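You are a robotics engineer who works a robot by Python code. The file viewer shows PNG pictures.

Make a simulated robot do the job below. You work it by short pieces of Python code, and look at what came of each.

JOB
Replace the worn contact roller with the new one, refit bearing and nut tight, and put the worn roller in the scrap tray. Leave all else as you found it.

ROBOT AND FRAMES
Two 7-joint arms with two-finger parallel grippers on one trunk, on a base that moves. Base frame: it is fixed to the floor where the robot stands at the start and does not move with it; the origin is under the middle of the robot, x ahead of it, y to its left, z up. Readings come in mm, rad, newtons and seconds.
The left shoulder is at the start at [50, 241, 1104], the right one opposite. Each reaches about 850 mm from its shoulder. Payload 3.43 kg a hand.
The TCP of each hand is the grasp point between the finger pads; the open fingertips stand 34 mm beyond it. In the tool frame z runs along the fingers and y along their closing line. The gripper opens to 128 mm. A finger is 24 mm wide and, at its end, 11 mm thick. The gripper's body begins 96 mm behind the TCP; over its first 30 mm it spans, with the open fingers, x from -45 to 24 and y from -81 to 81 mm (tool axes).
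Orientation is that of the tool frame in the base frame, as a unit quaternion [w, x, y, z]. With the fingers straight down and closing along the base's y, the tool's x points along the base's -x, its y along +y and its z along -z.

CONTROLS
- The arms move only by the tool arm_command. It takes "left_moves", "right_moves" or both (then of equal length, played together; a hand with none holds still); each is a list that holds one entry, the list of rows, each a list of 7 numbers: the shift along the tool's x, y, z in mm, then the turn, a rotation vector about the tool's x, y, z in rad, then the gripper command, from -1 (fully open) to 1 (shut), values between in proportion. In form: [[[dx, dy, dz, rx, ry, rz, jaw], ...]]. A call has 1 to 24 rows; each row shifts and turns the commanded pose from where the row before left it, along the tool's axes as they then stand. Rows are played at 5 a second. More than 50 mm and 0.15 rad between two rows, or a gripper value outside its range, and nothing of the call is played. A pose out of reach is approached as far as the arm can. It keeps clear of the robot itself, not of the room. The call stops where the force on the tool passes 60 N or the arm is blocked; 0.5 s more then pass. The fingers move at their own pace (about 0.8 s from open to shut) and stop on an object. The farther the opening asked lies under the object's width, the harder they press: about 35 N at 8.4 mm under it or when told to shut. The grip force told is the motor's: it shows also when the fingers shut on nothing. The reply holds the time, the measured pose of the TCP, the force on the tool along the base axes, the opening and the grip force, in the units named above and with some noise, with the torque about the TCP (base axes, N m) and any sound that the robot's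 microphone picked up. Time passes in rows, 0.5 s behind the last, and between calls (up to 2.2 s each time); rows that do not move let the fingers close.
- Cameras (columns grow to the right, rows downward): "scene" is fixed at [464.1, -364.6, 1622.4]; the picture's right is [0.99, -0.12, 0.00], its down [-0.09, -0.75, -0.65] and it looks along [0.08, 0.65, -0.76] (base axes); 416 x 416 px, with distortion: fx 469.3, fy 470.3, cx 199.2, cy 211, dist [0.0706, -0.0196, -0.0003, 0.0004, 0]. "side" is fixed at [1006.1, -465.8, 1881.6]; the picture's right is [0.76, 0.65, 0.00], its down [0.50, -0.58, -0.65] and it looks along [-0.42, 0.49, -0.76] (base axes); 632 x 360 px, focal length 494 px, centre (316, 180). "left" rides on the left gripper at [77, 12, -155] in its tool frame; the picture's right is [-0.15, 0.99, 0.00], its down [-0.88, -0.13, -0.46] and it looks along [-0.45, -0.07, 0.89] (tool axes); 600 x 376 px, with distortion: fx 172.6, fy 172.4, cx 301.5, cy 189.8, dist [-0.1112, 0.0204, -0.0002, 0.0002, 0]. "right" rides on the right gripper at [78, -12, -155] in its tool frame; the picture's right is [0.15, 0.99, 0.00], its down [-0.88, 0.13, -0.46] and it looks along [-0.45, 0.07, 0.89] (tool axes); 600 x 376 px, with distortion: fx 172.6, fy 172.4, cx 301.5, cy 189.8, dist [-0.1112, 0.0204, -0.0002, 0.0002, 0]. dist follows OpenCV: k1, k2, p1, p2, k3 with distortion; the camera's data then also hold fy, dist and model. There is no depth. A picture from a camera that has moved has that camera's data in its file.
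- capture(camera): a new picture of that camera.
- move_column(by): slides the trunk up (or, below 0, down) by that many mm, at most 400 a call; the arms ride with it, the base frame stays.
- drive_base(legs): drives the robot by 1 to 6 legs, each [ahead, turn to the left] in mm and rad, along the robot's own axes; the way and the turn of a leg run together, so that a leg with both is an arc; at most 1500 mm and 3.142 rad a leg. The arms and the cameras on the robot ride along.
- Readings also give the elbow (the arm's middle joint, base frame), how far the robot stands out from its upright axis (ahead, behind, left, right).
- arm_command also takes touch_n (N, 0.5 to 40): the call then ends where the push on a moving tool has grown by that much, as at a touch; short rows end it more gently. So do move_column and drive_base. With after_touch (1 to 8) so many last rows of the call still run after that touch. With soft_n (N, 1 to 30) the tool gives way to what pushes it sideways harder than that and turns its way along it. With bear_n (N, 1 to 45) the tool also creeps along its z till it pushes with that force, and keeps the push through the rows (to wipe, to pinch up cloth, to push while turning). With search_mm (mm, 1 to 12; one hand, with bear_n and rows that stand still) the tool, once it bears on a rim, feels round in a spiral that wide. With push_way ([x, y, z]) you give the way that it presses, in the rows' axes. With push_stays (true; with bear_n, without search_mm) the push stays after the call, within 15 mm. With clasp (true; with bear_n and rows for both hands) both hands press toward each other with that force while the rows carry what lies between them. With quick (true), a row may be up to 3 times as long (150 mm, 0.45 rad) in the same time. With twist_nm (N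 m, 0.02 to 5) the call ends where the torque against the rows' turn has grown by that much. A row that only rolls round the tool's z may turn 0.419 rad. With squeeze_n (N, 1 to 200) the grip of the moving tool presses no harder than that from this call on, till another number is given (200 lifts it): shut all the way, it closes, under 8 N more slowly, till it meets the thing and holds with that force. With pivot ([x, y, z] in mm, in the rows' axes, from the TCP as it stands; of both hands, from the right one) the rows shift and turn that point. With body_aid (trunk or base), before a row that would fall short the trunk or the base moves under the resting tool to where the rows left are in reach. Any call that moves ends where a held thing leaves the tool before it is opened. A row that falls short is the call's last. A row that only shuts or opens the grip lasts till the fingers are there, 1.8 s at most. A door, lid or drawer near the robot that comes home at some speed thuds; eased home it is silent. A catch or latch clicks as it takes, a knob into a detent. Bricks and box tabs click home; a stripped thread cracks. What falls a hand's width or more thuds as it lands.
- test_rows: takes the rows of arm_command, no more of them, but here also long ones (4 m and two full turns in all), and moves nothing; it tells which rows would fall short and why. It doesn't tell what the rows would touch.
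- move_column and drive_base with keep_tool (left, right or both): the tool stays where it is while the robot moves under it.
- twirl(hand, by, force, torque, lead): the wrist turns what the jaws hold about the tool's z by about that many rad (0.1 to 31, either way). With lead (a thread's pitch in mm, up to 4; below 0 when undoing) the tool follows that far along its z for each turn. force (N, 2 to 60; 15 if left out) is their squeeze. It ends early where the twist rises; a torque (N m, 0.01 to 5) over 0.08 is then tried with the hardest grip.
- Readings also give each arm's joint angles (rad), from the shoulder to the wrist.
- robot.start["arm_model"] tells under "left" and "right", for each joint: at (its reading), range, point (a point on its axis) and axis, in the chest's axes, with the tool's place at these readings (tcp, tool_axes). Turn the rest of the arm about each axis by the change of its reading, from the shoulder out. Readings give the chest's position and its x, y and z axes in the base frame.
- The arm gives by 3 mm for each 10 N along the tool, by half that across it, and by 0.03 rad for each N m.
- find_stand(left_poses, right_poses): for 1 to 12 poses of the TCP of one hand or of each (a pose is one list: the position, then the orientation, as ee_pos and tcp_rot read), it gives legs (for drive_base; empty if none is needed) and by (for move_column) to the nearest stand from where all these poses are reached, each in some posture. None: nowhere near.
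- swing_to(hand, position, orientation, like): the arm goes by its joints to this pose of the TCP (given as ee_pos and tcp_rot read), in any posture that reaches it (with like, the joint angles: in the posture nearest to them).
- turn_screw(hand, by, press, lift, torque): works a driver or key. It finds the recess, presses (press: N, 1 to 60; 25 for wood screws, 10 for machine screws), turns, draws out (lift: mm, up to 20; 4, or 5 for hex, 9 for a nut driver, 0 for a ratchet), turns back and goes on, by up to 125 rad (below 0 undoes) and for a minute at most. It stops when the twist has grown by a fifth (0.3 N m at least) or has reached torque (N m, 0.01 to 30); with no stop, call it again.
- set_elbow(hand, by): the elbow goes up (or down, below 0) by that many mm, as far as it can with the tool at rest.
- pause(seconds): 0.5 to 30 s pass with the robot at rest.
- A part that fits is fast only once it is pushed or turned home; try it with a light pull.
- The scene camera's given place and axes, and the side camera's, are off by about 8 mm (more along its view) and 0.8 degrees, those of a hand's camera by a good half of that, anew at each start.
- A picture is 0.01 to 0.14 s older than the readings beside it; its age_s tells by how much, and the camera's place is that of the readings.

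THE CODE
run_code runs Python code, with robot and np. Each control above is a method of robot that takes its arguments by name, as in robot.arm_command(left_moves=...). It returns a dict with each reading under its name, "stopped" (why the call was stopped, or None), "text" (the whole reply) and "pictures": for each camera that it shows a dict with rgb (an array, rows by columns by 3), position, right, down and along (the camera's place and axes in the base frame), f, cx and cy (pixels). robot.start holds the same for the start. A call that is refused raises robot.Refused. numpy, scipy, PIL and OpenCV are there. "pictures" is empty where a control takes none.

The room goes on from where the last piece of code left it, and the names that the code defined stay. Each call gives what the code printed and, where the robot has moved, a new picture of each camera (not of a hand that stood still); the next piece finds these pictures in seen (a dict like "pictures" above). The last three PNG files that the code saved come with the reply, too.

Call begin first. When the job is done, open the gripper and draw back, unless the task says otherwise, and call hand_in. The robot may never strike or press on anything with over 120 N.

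Request:
begin()

```text
The code runs in /workdir/runs/start0.
clock: 0.0
left_ee_pos: [322.7, 393.3, 1146.3]
left_tcp_rot: [0.001, -0.002, 1.0, 0.0]
left_ft_force: [-0.4, -0.1, -0.1]
left_moment: [-0.03, 0.01, 0.03]
left_gripper_width: 128.2
left_finger_force: 0.0
left_joint angles: [0.106, 2.231, 0.332, 1.763, 2.325, -1.806, 0.367]
left_elbow: [47.9, 482.0, 1300.0]
right_ee_pos: [304.6, -5.6, 1171.9]
right_tcp_rot: [0.0, 0.0, 1.0, 0.0]
right_ft_force: [0.4, -0.7, 0.9]
right_moment: [-0.01, -0.01, 0.0]
right_gripper_width: 127.9
right_finger_force: 0.1
right_joint angles: [2.115, 0.161, -1.157, 1.562, -0.976, 2.011, -1.489]
right_elbow: [311.6, -272.4, 1269.0]
trunk travel left (down, up): [-275.0, 126.0]
robot x, y, heading: [2.2, 2.2, -0.005]
stands out: [374.0, 280.0, 554.0, 337.0]
chest position: [-0.9, 0.0, 1103.2]
chest axes: [[1.0, 0.0, 0.0], [0.0, 1.0, 0.0], [0.0, 0.0, 1.0]]
at 0 s; pictures: scene, right, left, side
```

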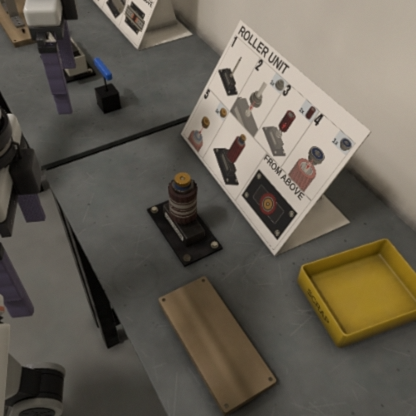

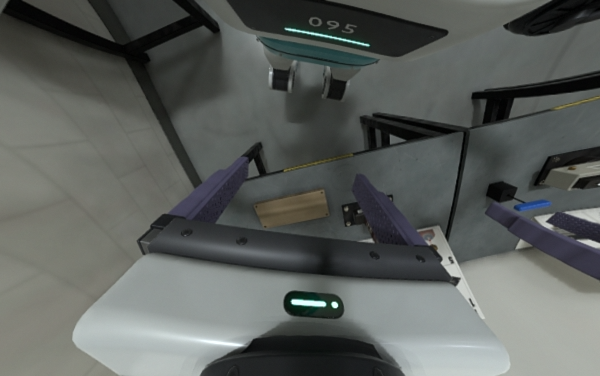

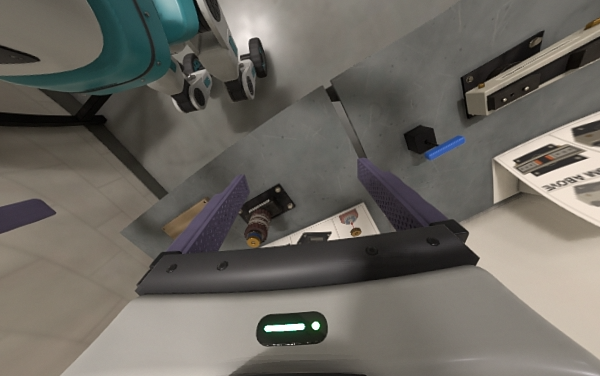

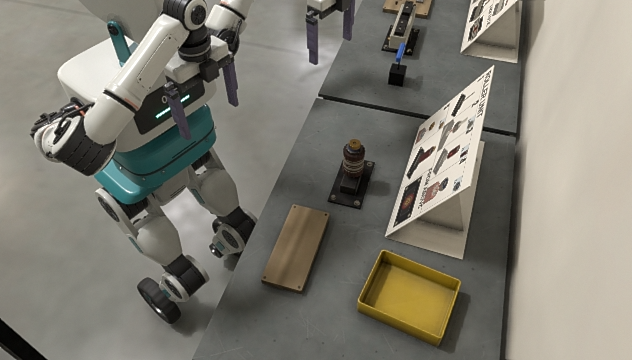

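```python
from PIL import Image
import cv2
print(robot.start.keys())
P=robot.start['pictures']
for k,v in P.items():
    print(k,{a:(b if a!='rgb' else b.shape) for a,b in v.items()})
def crop(img,x0,y0,x1,y1,s,name):
    im=Image.fromarray(np.asarray(img)[y0:y1,x0:x1]); im=im.resize((int(im.width*s),int(im.height*s)),Image.BICUBIC); im.save(name)
crop(P['scene']['rgb'],140,10,380,270,4,'a.png')
crop(P['side']['rgb'],250,0,530,360,3,'b.png')
print(robot.start['arm_model'])
```

```text
dict_keys(['stopped', 'text', 'clock', 'left_ee_pos', 'left_tcp_rot', 'left_ft_force', 'left_moment', 'left_gripper_width', 'left_finger_force', 'left_joint angles', 'left_elbow', 'right_ee_pos', 'right_tcp_rot', 'right_ft_force', 'right_moment', 'right_gripper_width', 'right_finger_force', 'right_joint angles', 'right_elbow', 'trunk travel left (down, up)', 'robot x, y, heading', 'stands out', 'chest position', 'chest axes', 'pictures', 'arm_model'])
scene {'position': array([ 464.1, -364.6, 1622.4]), 'right': array([ 0.9929, -0.1192,  0.    ]), 'down': array([-0.0903, -0.7515, -0.6535]), 'along': array([ 0.0779,  0.6489, -0.7569]), 'f': 469.3, 'cx': 199.2, 'cy': 211.0, 'fy': 470.3, 'dist': array([ 0.0706, -0.0196, -0.0003,  0.0004,  0.    ]), 'model': 'radial', 'age_s': 0.066, 'rgb': (416, 416, 3)}
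right {'position': array([ 226.7,  -17.4, 1328.6]), 'right': array([-1.459e-01,  9.893e-01,  1.000e-04]), 'down': array([0.8813, 0.1299, 0.4544]), 'along': array([ 0.4495,  0.0664, -0.8908]), 'f': 172.6, 'cx': 301.5, 'cy': 189.8, 'fy': 172.4, 'dist': array([-0.1112,  0.0204, -0.0002,  0.0002,  0.    ]), 'model': 'radial', 'age_s': 0.051, 'rgb': (376, 600, 3)}
left {'position': array([ 245. ,  404.6, 1302.5]), 'right': array([0.1442, 0.9895, 0.0019]), 'down': array([ 0.8801, -0.1291,  0.457 ]), 'along': array([ 0.4524, -0.0643, -0.8895]), 'f': 172.6, 'cx': 301.5, 'cy': 189.8, 'fy': 172.4, 'dist': array([-0.1112,  0.0204, -0.0002,  0.0002,  0.    ]), 'model': 'radial', 'age_s': 0.044, 'rgb': (376, 600, 3)}
side {'position': array([1006.1, -465.8, 1881.6]), 'right': array([0.7605, 0.6494, 0.    ]), 'down': array([ 0.4957, -0.5804, -0.6461]), 'along': array([-0.4195,  0.4913, -0.7633]), 'f': 494.5, 'cx': 316.0, 'cy': 180.0, 'age_s': 0.089, 'rgb': (360, 632, 3)}
{'left': {'at': [0.10699, 2.23001, 0.33214, 1.76243, 2.32495, -1.80676, 0.36582], 'range': [[-1.15192, 2.96706], [-0.40143, 2.56563], [-2.56563, 2.56563], [0.03491, 2.51327], [-2.86234, 2.86234], [-2.00713, 2.00713], [-3.00197, 3.00197]], 'point': [[50.0, 176.7, 0.0], [50.0, 241.1, 0.0], [43.9, 314.7, 56.6], [48.0, 482.2, 195.9], [137.4, 463.7, 231.8], [322.6, 393.0, 279.7], [322.7, 393.0, 224.7]], 'axis': [[0.0, -1.0, 0.0], [0.9943, 0.0, 0.1068], [0.0654, -0.7905, -0.609], [0.4041, 0.579, -0.7082], [-0.9082, 0.3466, -0.2348], [-0.3564, -0.9343, -0.0005], [-0.0011, -0.0001, 1.0]], 'slides': [False, False, False, False, False, False, False], 'tcp': [322.9, 393.0, 43.7], 'tool_axes': [[-1.0, -0.0014, -0.0011], [-0.0014, 1.0, 0.0001], [0.0011, 0.0001, -1.0]]}, 'right': {'at': [2.11464, 0.16092, -1.15663, 1.5612, -0.97651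, 2.00992, -1.48842], 'range': [[-1.15192, 2.96706], [-0.40143, 2.56563], [-2.56563, 2.56563], [0.03491, 2.51327], [-2.86234, 2.86234], [-2.00713, 2.00713], [-3.00197, 3.00197]], 'point': [[50.0, -176.8, 0.0], [50.0, -241.2, 0.0], [128.6, -256.1, 47.5], [310.2, -272.8, 166.7], [319.9, -189.6, 217.7], [304.7, -5.5, 304.4], [304.7, -5.5, 249.4]], 'axis': [[0.0, -1.0, 0.0], [0.5174, 0.0, -0.8557], [0.8447, -0.1603, 0.5108], [-0.5289, -0.3973, 0.75], [-0.0746, 0.902, 0.4252], [-0.9966, -0.0825, 0.0001], [-0.0001, 0.0, -1.0]], 'slides': [False, False, False, False, False, False, False], 'tcp': [304.7, -5.5, 68.4], 'tool_axes': [[-1.0, -0.0002, 0.0001], [-0.0002, 1.0, 0.0], [-0.0001, 0.0, -1.0]]}}
at 0 s; pictures: a.png, b.png
```

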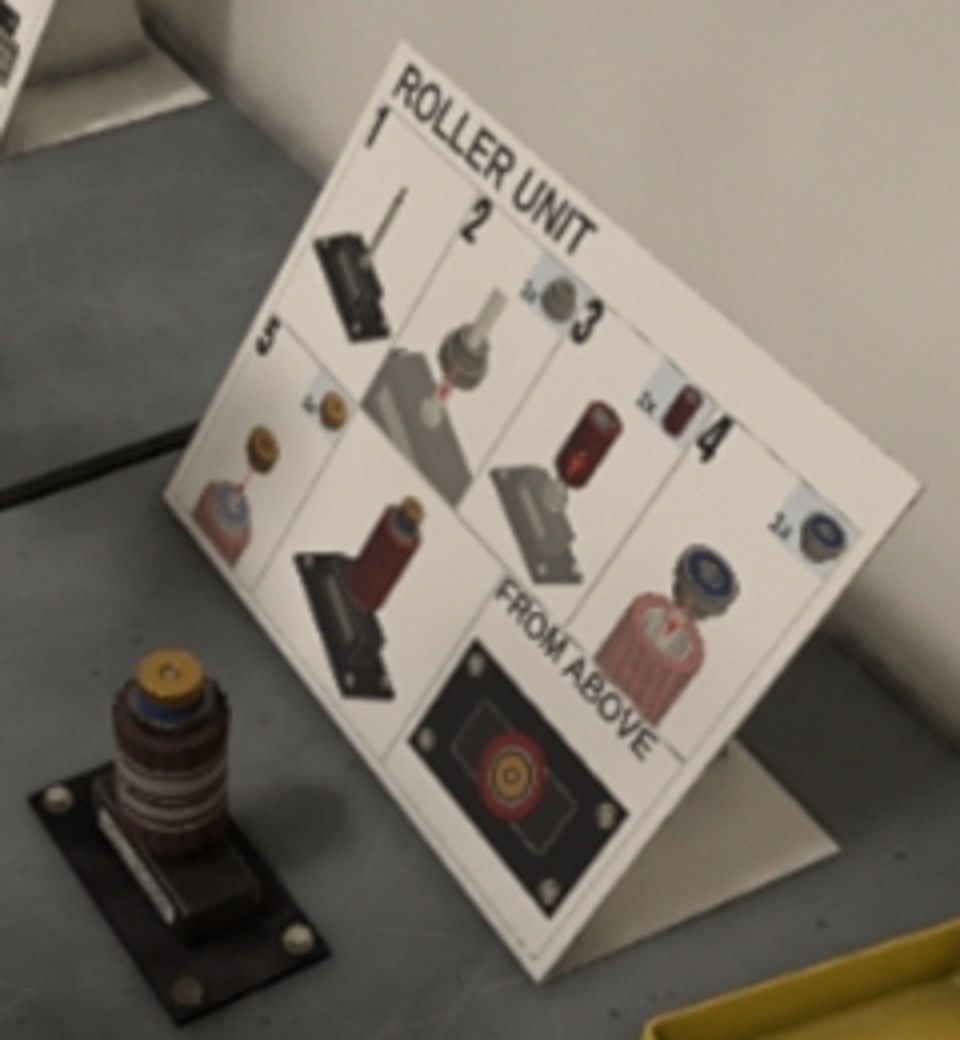

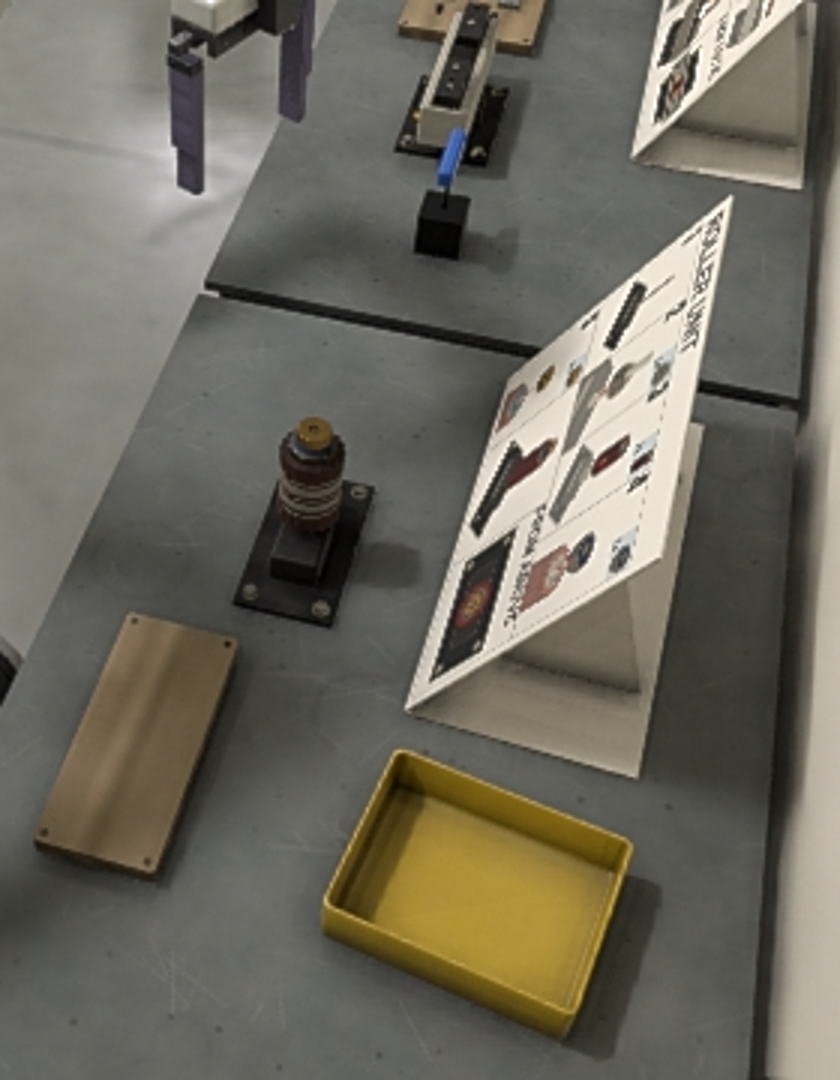

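```python
from scipy.spatial.transform import Rotation as Rot
np.set_printoptions(precision=2,suppress=True,linewidth=150)
def ray(c,u,v):
    fx=c['f']; fy=c.get('fy',fx)
    if 'dist' in c:
        K=np.array([[fx,0,c['cx']],[0,fy,c['cy']],[0,0,1.]])
        x,y=cv2.undistortPointsIter(np.array([[[u,v]]],float),K,np.array(c['dist'],float),None,None,(cv2.TERM_CRITERIA_COUNT|cv2.TERM_CRITERIA_EPS,100,1e-9))[0,0]
    else: x,y=(u-c['cx'])/fx,(v-c['cy'])/fy
    d=x*np.array(c['right'])+y*np.array(c['down'])+np.array(c['along'])
    return np.array(c['position'],float),d/np.linalg.norm(d)
def proj(c,p):
    q=np.asarray(p,float)-c['position']
    x,y,z=q@c['right'],q@c['down'],q@c['along']
    x/=z;y/=z
    if 'dist' in c:
        k1,k2,p1,p2,k3=c['dist']; r2=x*x+y*y; s=1+k1*r2+k2*r2*r2+k3*r2**3
        x,y=x*s+2*p1*x*y+p2*(r2+2*x*x),y*s+p1*(r2+2*y*y)+2*p2*x*y
    return np.array([c['f']*x+c['cx'],c.get('fy',c['f'])*y+c['cy']])
def tri(obs):
    A=np.zeros((3,3));b=np.zeros(3);rs=[ray(*o) for o in obs]
    for o,d in rs:
        M=np.eye(3)-np.outer(d,d);A+=M;b+=M@o
    p=np.linalg.solve(A,b)
    return p,[round(float(np.linalg.norm(np.cross(p-o,d))),1) for o,d in rs]
def onz(c,u,v,z):
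    o,d=ray(c,u,v);return o+d*(z-o[2])/d[2]
S,D=P['scene'],P['side']
print('nut',tri([(S,182.5,178),(D,354.7,143.3)]))
print('board c',tri([(S,205,276),(D,329,213)]),tri([(S,158.5,298),(D,293,204.5)]),tri([(S,277,380),(D,302,291)]))
print('tray',tri([(S,302,266),(D,383.5,250.5)]),tri([(S,386,239),(D,460,281)]))
print('card',tri([(S,240.5,20),(D,493.5,66)]),tri([(S,370.5,131),(D,470.5,185)]),tri([(S,275,255),(D,385.5,236.5)]))
print('plate',tri([(S,185,266),(D,328,201)]),tri([(S,222,247.5),(D,360,209)]))
crop(P['left']['rgb'],0,0,600,376,2.5,'a.png')
crop(P['right']['rgb'],0,0,600,376,2.5,'b.png')
```

```text
nut (array([508.06, 268.86, 983.92]), [0.2, 0.2])
board c (array([535.37, 136.43, 844.53]), [1.5, 1.5]) (array([442.05, 100.63, 838.88]), [0.4, 0.4]) (array([628.92, -76.32, 841.92]), [2.5, 2.5])
tray (array([718.52, 116.72, 876.35]), [1.5, 1.5]) (array([898.08, 160.32, 878.64]), [2.8, 2.8])
card (array([ 674.96,  623.71, 1102.1 ]), [0.4, 0.4]) (array([ 827.85,  227.87, 1102.16]), [2.5, 2.5]) (array([685.85, 178.64, 832.34]), [2.3, 2.3])
plate (array([499.64, 176.25, 826.67]), [1.3, 1.3]) (array([581.39, 211.74, 827.05]), [0.3, 0.3])
at 0 s; pictures: a.png, b.png
```

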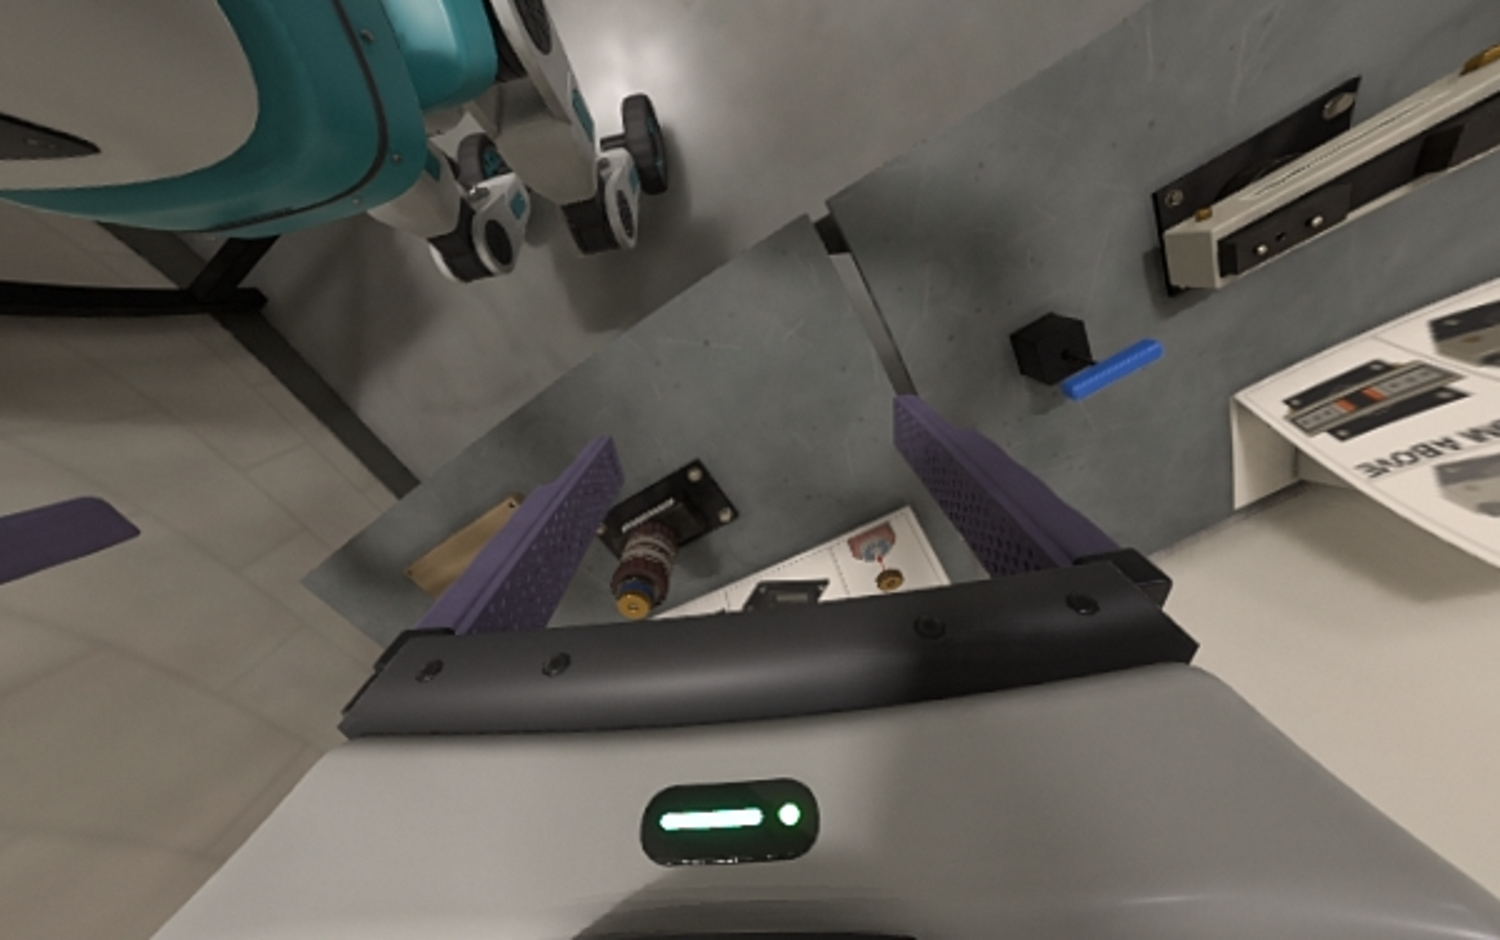

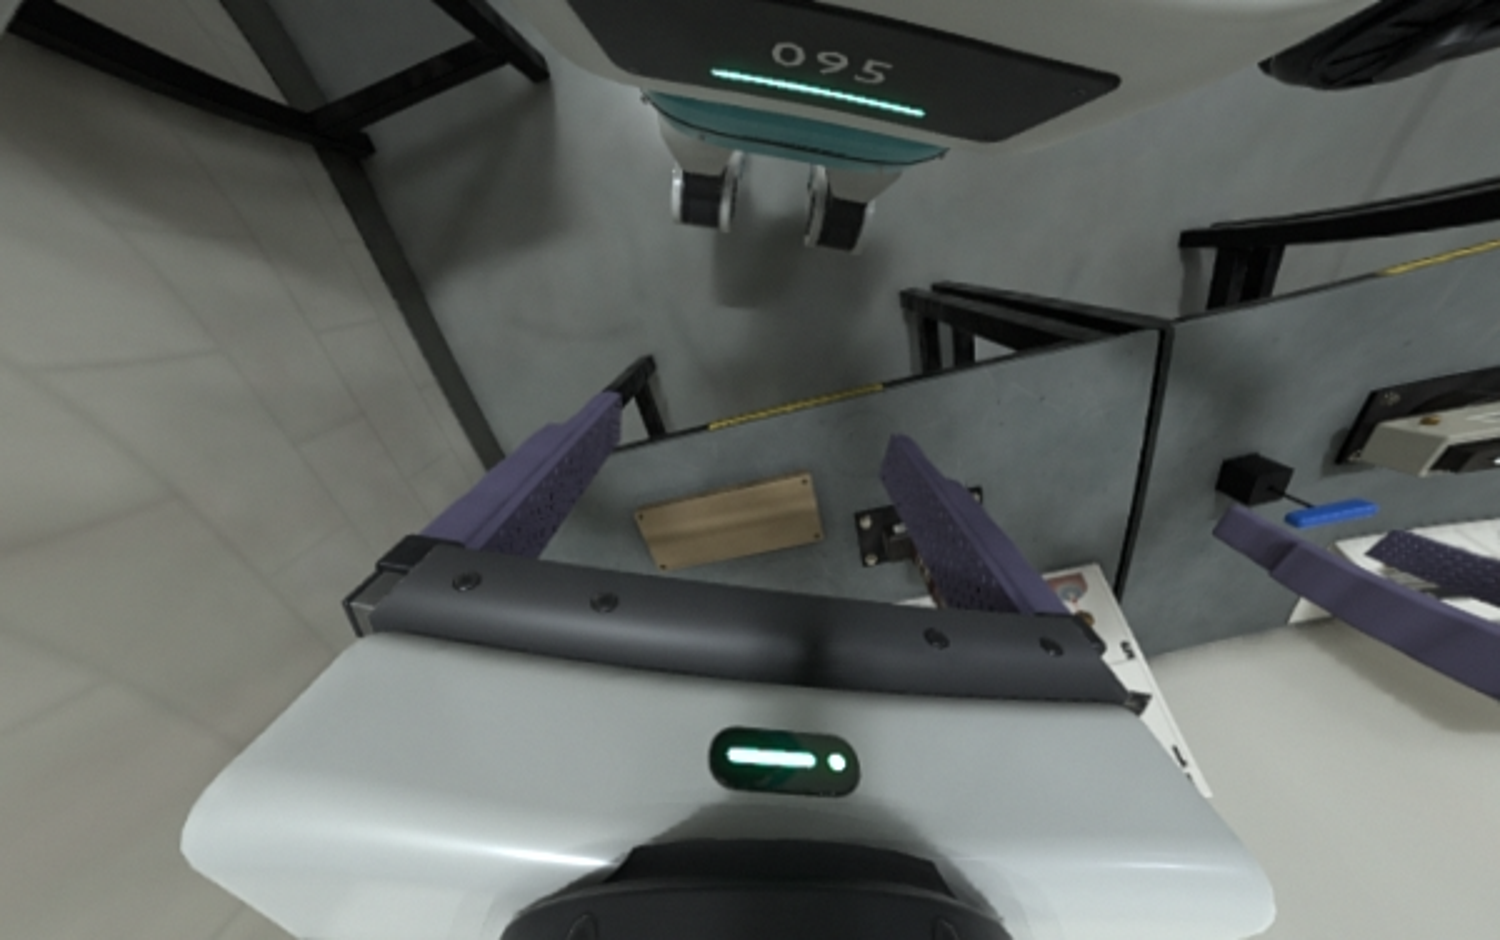

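```python
ST={'r':robot.start}
def upd(r):
    ST['r']=r; return r
def q2R(q): return Rot.from_quat([q[1],q[2],q[3],q[0]]).as_matrix()
def R2q(R):
    x,y,z,w=Rot.from_matrix(R).as_quat(); return [float(w),float(x),float(y),float(z)]
def pose(h):
    r=ST['r']; return np.array(r[h+'_ee_pos'],float),q2R(r[h+'_tcp_rot'])
Rdown=np.diag([-1.,1,-1])
def Rz(a): return Rot.from_euler('z',a,degrees=True).as_matrix()
def Ry(a): return Rot.from_euler('y',a,degrees=True).as_matrix()
def Rx(a): return Rot.from_euler('x',a,degrees=True).as_matrix()
def ori(yaw,tilt=0,roll=0): # tilt>0: fingers point forward (along yaw direction)
    return Rz(yaw)@Ry(-tilt)@Rdown@Rz(roll)
JAW={'left':-1,'right':-1}
def jw(w): return float(np.clip(1-2*w/128.,-1,1))
def mkrows(p0,R0,p1,R1,jaw,step=40,ang=0.13,n=None):
    rv=Rot.from_matrix(R0.T@R1).as_rotvec()
    if n is None: n=int(max(1,np.ceil(np.linalg.norm(p1-p0)/step),np.ceil(np.linalg.norm(rv)/ang)))
    rows=[];R=R0.copy()
    for i in range(n):
        d=R.T@((p1-p0)/n); rows.append([float(a) for a in (*d,*(rv/n),jaw)]); R=R@Rot.from_rotvec(rv/n).as_matrix()
    return rows
def show(h,r=None):
    r=r or ST['r']
    R=q2R(r[h+'_tcp_rot'])
    print(h,'pos',np.array(r[h+'_ee_pos']),'z',np.round(R[:,2],3).tolist(),'y',np.round(R[:,1],3).tolist(),'F',np.array(r[h+'_ft_force']),'M',np.array(r[h+'_moment']),'w',r[h+'_gripper_width'],'gf',r[h+'_finger_force'],'stop',r['stopped'])
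def goto(h,p=None,R=None,jaw=None,step=40,ang=0.13,hold=0,quiet=False,**kw):
    p0,R0=pose(h)
    p=p0 if p is None else np.array(p,float); R=R0 if R is None else R
    if jaw is not None: JAW[h]=jaw
    rows=mkrows(p0,R0,p,R,JAW[h],step,ang)+[[0,0,0,0,0,0,JAW[h]]]*hold
    for i in range(0,len(rows),24):
        r=upd(robot.arm_command(**{h+'_moves':[rows[i:i+24]]},**kw))
        if r['stopped']: break
    if not quiet: show(h)
    return r
def test(h,p,R):
    p0,R0=pose(h)
    rows=mkrows(p0,R0,np.array(p,float),R,JAW[h])
    if len(rows)>24: rows=mkrows(p0,R0,np.array(p,float),R,JAW[h],n=24)
    r=robot.test_rows(**{h+'_moves':[rows]}); print(r['text']); return r
def cap(c):
    r=robot.capture(camera=c); return r['pictures'][c]
def save(c,name,s=2.5,box=None):
    img=c['rgb']; 
    if box is None: box=(0,0,img.shape[1],img.shape[0])
    crop(img,*[int(b) for b in box],s,name)
test('left',[300,450,1300],ori(80,45))
test('right',[250,-350,1300],ori(-110,45))
```

```text
every row is in reach
right hand would fall short: row 8, 9, 10, 11, 12, 13, 14, 15, 16 (row 8: joint 1, 6 at its end (1 is at the shoulder); short by 7.0 mm and 0.035 rad; no clear posture reaches the last pose from here; it does with the base 100.0 mm ahead and 0.0 to the left; it does with the tool turned by [-0.244, 0.087, 0.0] rad about the base axes; with body_aid the robot looks for a place from which the rows are in reach)
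at 0 s; pictures: scene, side
```

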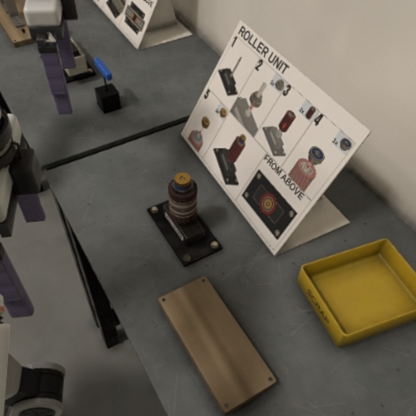

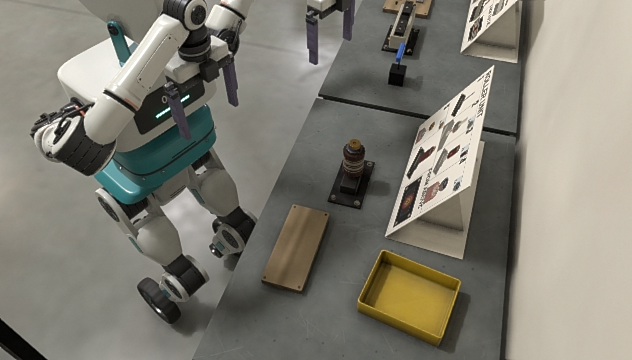

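```python
r=goto('left',[300,550,1300],ori(90,50))
print(r['pictures'].keys())
cL=cap('left'); save(cL,'a.png')
test('right',[350,-350,1250],ori(-80,45))
test('right',[350,-400,1200],ori(-90,50))
```

```text
left pos [ 298.2  550.6 1299.9] z [0.001, 0.767, -0.641] y [-1.0, -0.001, -0.002] F [-0.1  0.2  1. ] M [0.03 0.05 0.  ] w 128.2 gf 0.0 stop None
dict_keys([])
right hand would fall short: row 11, 12, 13 (row 11: joint 1, 6 at its end (1 is at the shoulder); short by 10.0 mm and 0.035 rad; the last pose is in reach with the trunk moved by 50.0 mm; with body_aid the robot looks for a place from which the rows are in reach)
every row is in reach
at 3 s; pictures: scene, left, side, a.png
```

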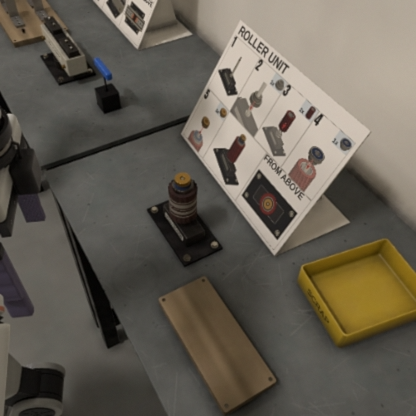

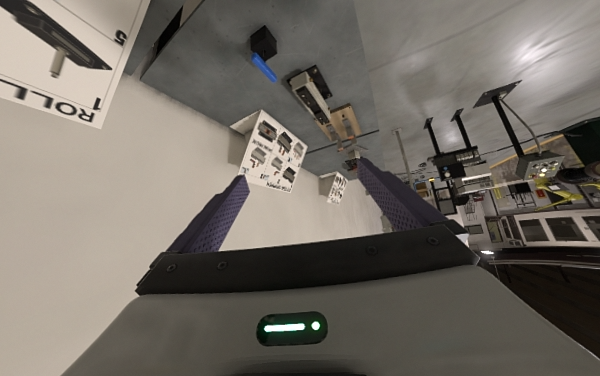

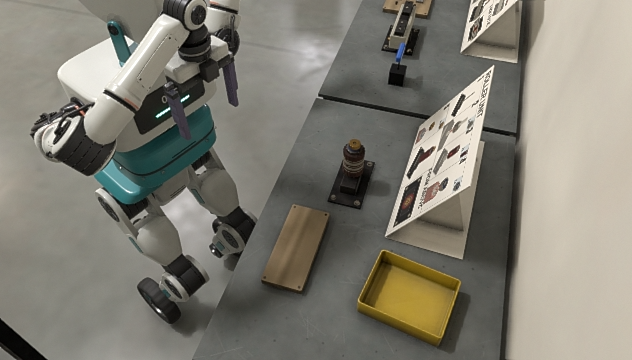

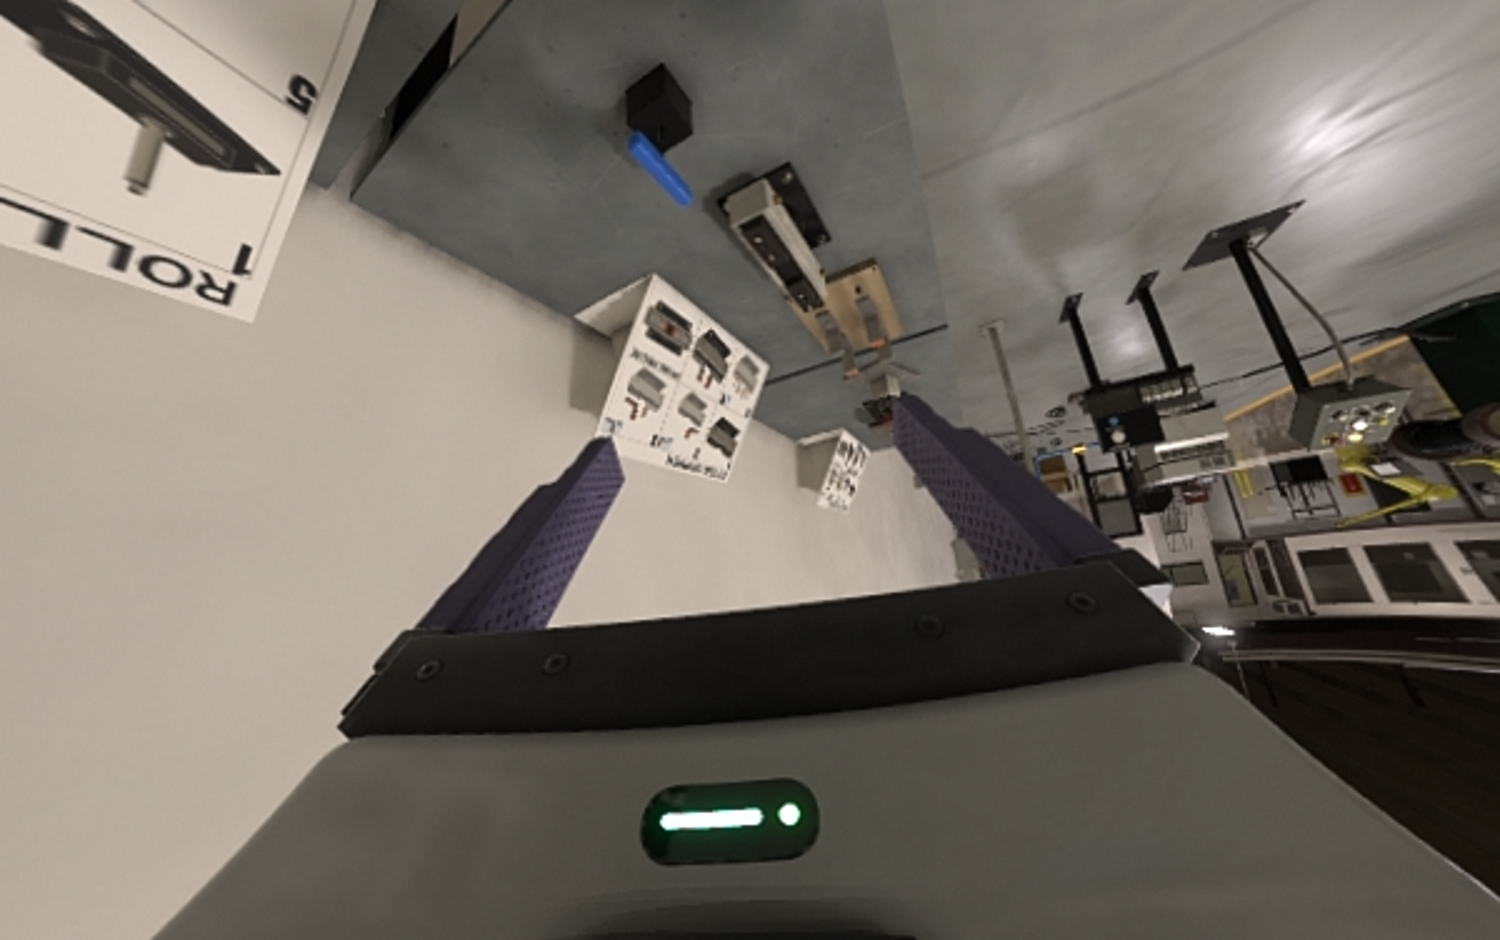

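```python
Rc=P['right']
for uv in [(218,30),(148,58),(261,143),(361,118),(150,70),(198,183)]: print(uv,onz(Rc,*uv,0))
for uv in [(245,180),(466,130)]: print(uv,onz(Rc,*uv,822))
r=goto('right',[350,-300,1200],ori(-60,30))
cR=cap('right'); save(cR,'a.png')
```

```text
(218, 30) [-156.04 -611.27    0.  ]
(148, 58) [   42.28 -1113.85     0.  ]
(261, 143) [ 542.56 -285.38    0.  ]
(361, 118) [249.03 426.43   0.  ]
(150, 70) [  114.79 -1113.1      0.  ]
(198, 183) [ 963.74 -831.71    0.  ]
(245, 180) [ 473.74 -166.02  822.  ]
(466, 130) [203.21 492.32 822.  ]
right pos [ 350.5 -300.3 1201. ] z [0.247, -0.427, -0.87] y [0.868, 0.497, 0.002] F [-0.9  0.4 -0.6] M [0.01 0.01 0.02] w 127.9 gf 0.1 stop None
at 6 s; pictures: scene, right, side, a.png
```

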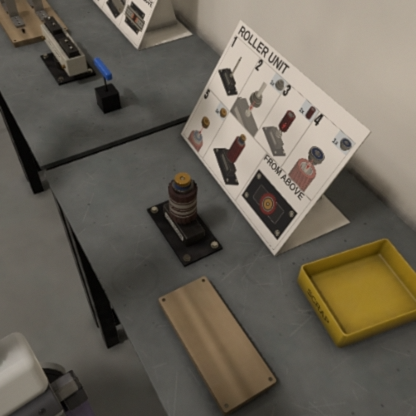

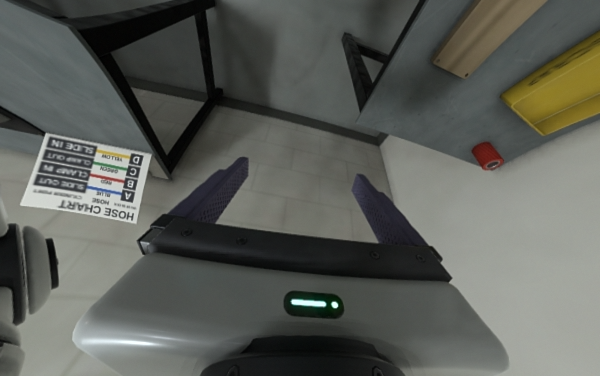

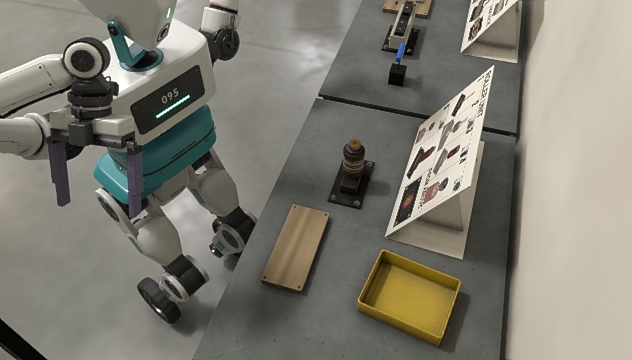

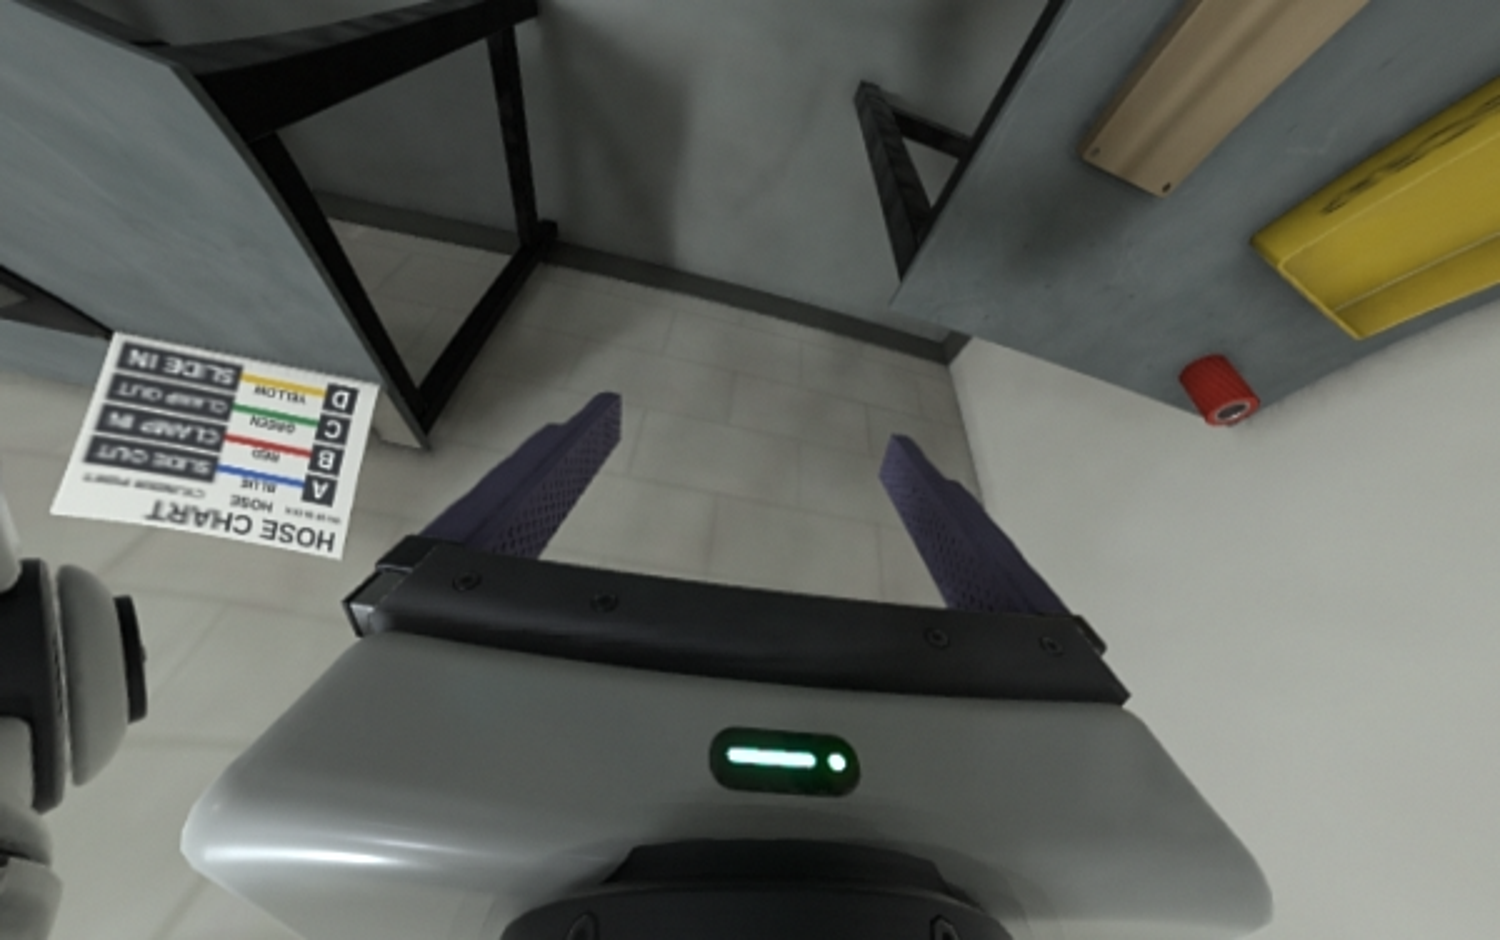

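```python
print('roller top',onz(cR,1232/2.5,410/2.5,822+95), 'bottom',onz(cR,1205/2.5,378/2.5,822))
print('bench corner',onz(cR,890/2.5,303/2.5,822),onz(cR,1235/2.5,428/2.5,822))
print('other bench',onz(cR,175/2.5,65/2.5,822),onz(cR,430/2.5,447/2.5,822),onz(cR,0,0,822))
print('board',onz(cR,1082/2.5,155/2.5,840),onz(cR,1165/2.5,197/2.5,840))
print('tray',onz(cR,1252/2.5,240/2.5,826),onz(cR,1358/2.5,338/2.5,876))
print(ST['r']['text'])
save(cR,'a.png',8,(450,120,530,190))
```

```text
roller top [ 957.76 -111.67  917.  ] bottom [1011.03 -109.78  822.  ]
bench corner [ 567.16 -351.77  822.  ] [1191.4   -98.78  822.  ]
other bench [-145.99 -594.16  822.  ] [  102.27 -1167.33   822.  ] [-227.59 -635.73  822.  ]
board [ 561.23 -122.24  840.  ] [659.39 -81.83 840.  ]
tray [792.27 -28.4  826.  ] [977.6  14.  876. ]
clock: 5.6
left_ee_pos: [298.7, 550.4, 1300.2]
left_tcp_rot: [0.301, -0.639, 0.641, 0.299]
left_ft_force: [-0.2, -0.1, 0.4]
left_moment: [0.0, 0.04, -0.02]
left_gripper_width: 128.2
left_finger_force: 0.0
left_joint angles: [0.206, 2.534, 0.192, 1.634, 1.672, -1.883, 1.492]
left_elbow: [16.4, 412.8, 1356.6]
right_ee_pos: [350.5, -300.3, 1201.0]
right_tcp_rot: [0.221, 0.485, 0.836, -0.127]
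right_ft_force: [-0.9, 0.4, -0.6]
right_moment: [0.01, 0.01, 0.02]
right_gripper_width: 127.9
right_finger_force: 0.1
right_joint angles: [2.806, 0.766, -1.998, 1.892, -1.119, 2.014, -1.215]
right_elbow: [134.7, -441.0, 1326.6]
right joints allow a turn about the tool's z of: [4.189, -1.745]
trunk travel left (down, up): [-275.0, 126.0]
robot x, y, heading: [2.2, 2.2, -0.005]
stands out: [429.0, 280.0, 584.0, 512.0]
chest position: [-0.8, 0.1, 1102.8]
chest axes: [[1.0, 0.0, -0.0001], [0.0, 1.0, -0.0001], [0.0001, 0.0001, 1.0]]
at 6 s; pictures: a.png
```

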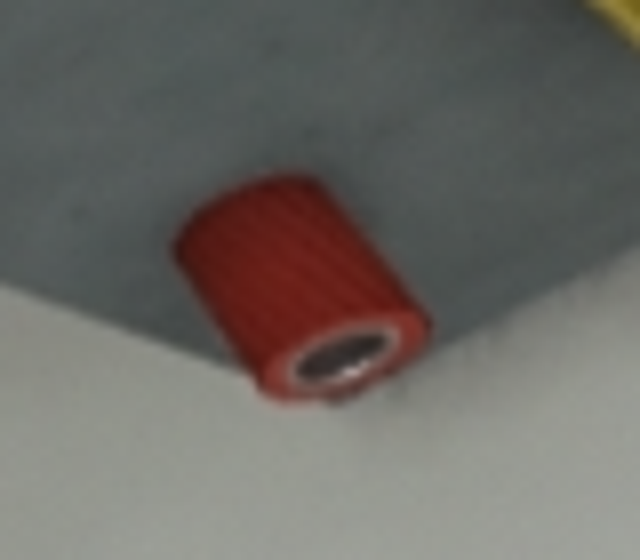

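```python
TH=22.3
nB=np.array([np.cos(np.radians(TH)),np.sin(np.radians(TH)),0]); tB=np.array([-nB[1],nB[0],0])
def B(n,t,z): return nB*n+tB*t+np.array([0,0,z])
def toB(p): return np.array([p@nB,p@tB,p[2]])
Lc=P['left']
print('left knee',tri([(Rc,336,92),(Lc,240,95)]))
print('right knee',tri([(Rc,281,85),(Lc,190,105)]))
print('teal front',tri([(Rc,378,61),(Lc,168,72)]))
def ps(p,R): return [float(a) for a in p]+R2q(R)
try:
    r=robot.find_stand(left_poses=[ps([508,269,1000],ori(TH)),ps([508,269,1120],ori(TH)),ps(B(508,-120,870),ori(TH))],right_poses=[ps([1005,-110,880],ori(TH)),ps([845,65,900],ori(TH)),ps([508,269,1000],ori(TH+30)),ps([508,269,1120],ori(TH+30))])
    print(r if not isinstance(r,dict) else {k:v for k,v in r.items() if k!='pictures'})
    r=robot.find_stand(left_poses=[ps([508,269,1000],ori(TH)),ps([508,269,1120],ori(TH)),ps(B(508,-120,870),ori(TH))],right_poses=[ps([1005,-110,880],ori(TH,35)),ps([845,65,900],ori(TH,20)),ps([508,269,1000],ori(TH+30)),ps([508,269,1120],ori(TH+30))])
    print(r if not isinstance(r,dict) else {k:v for k,v in r.items() if k!='pictures'})
except Exception as e: print(e)
```

```text
left knee (array([155.25, 133.36, 433.68]), [7.0, 7.0])
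right knee (array([ 156.48, -123.21,  430.28]), [0.2, 0.2])
teal front (array([120.25, 132.12, 895.82]), [9.5, 9.5])
{'stopped': None, 'text': 'legs: [[0.0, -0.588], [270.4, 0.0], [0.0, 1.635]]\nby: 100.0', 'legs': [[0.0, -0.588], [270.4, 0.0], [0.0, 1.635]], 'by': 100.0}
{'stopped': None, 'text': 'legs: [[225.0, 0.0], [0.0, 0.524]]\nby: 100.0', 'legs': [[225.0, 0.0], [0.0, 0.524]], 'by': 100.0}
at 6 s; pictures: scene, side
```

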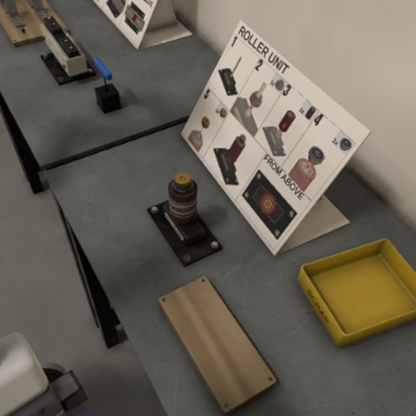

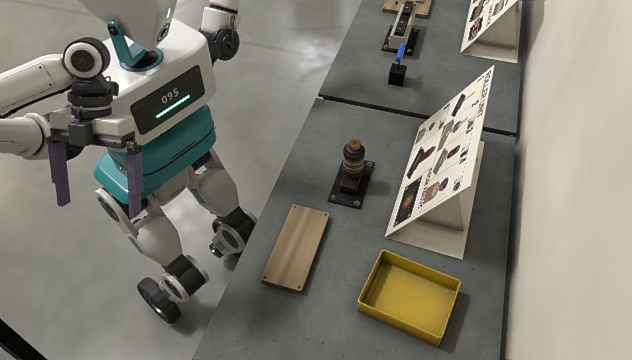

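```python
goto('left',[340,300,1200],ori(0))
goto('right',[360,-200,1180],ori(0))
r=upd(robot.drive_base(legs=[[0,np.radians(-60)],[141,0],[0,np.radians(82.3)]]))
print(r['text'])
```

```text
left pos [ 341.9  300.  1203.4] z [-0.004, -0.004, -1.0] y [-0.002, 1.0, -0.004] F [-0.5 -0.8  0.8] M [-0.03 -0.02  0.  ] w 128.2 gf 0.0 stop None
right pos [ 360.6 -198.4 1178.5] z [-0.004, -0.004, -1.0] y [-0.0, 1.0, -0.004] F [-0.3 -0.1  0.9] M [0.03 0.01 0.01] w 127.9 gf 0.1 stop None
clock: 18.4
left_ee_pos: [275.4, 283.7, 1203.0]
left_tcp_rot: [0.001, -0.195, 0.981, -0.003]
left_ft_force: [0.3, 0.2, -0.2]
left_moment: [0.02, 0.02, -0.03]
left_gripper_width: 128.2
left_finger_force: 0.1
left_joint angles: [-0.133, 2.4, 0.702, 1.628, 2.473, -1.861, 0.569]
left_elbow: [-8.4, 322.2, 1334.4]
right_ee_pos: [479.8, -170.6, 1178.9]
right_tcp_rot: [0.0, -0.198, 0.98, -0.002]
right_ft_force: [-0.1, -0.8, 0.0]
right_moment: [0.03, 0.0, 0.03]
right_gripper_width: 127.9
right_finger_force: 0.1
right_joint angles: [2.494, 0.705, -1.758, 1.658, -0.824, 1.925, -2.128]
right_elbow: [421.9, -441.3, 1300.8]
trunk travel left (down, up): [-275.0, 126.0]
robot x, y, heading: [73.7, -120.8, 0.386]
stands out: [407.0, 280.0, 516.0, 494.0]
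chest position: [71.4, -122.7, 1103.5]
chest axes: [[0.9254, 0.3789, 0.0], [-0.3789, 0.9254, 0.0002], [0.0001, -0.0002, 1.0]]
at 18 s; pictures: scene, right, left, side
```

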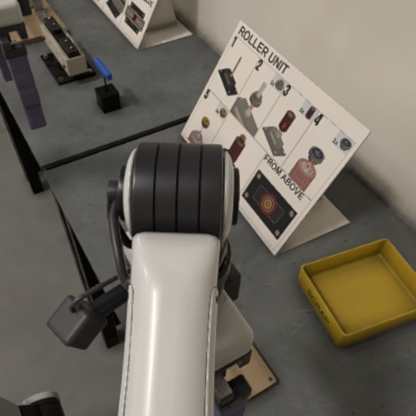

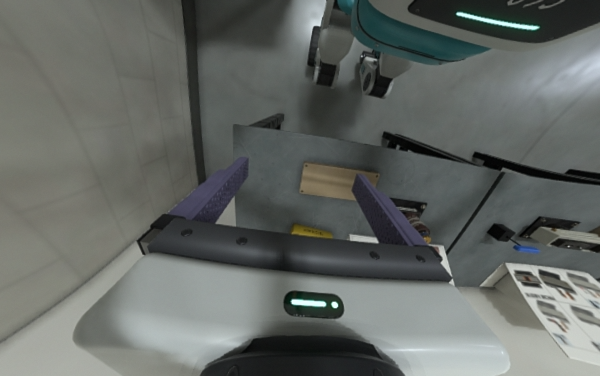

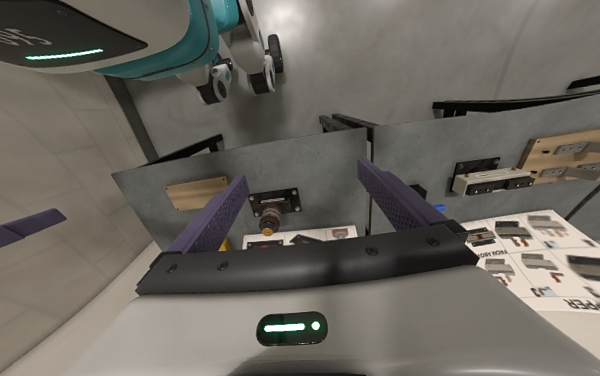

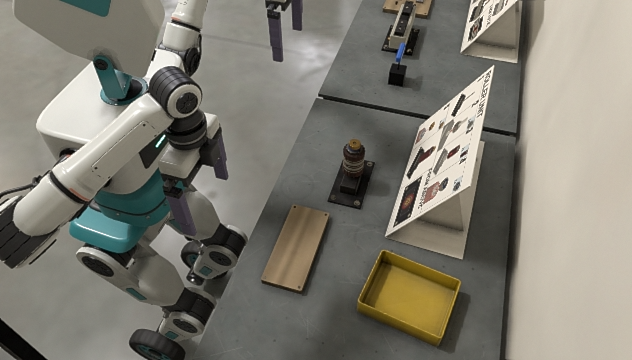

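```python
r=upd(robot.drive_base(legs=[[145,0]]))
print(r['stopped'],r['robot x, y, heading'],toB(np.array(r['chest position'])))
goto('left',B(560,56,1130),ori(TH,30))
c1=cap('left'); save(c1,'a.png')
```

```text
None [205.1, -67.8, 0.391] [ 163.28 -140.03 1104.2 ]
left pos [ 495.9  264.5 1130.8] z [0.463, 0.19, -0.866] y [-0.382, 0.924, -0.001] F [-0.5 -0.2  0.5] M [ 0.01  0.03 -0.01] w 128.2 gf 0.0 stop None
at 22 s; pictures: scene, right, left, side, a.png
```

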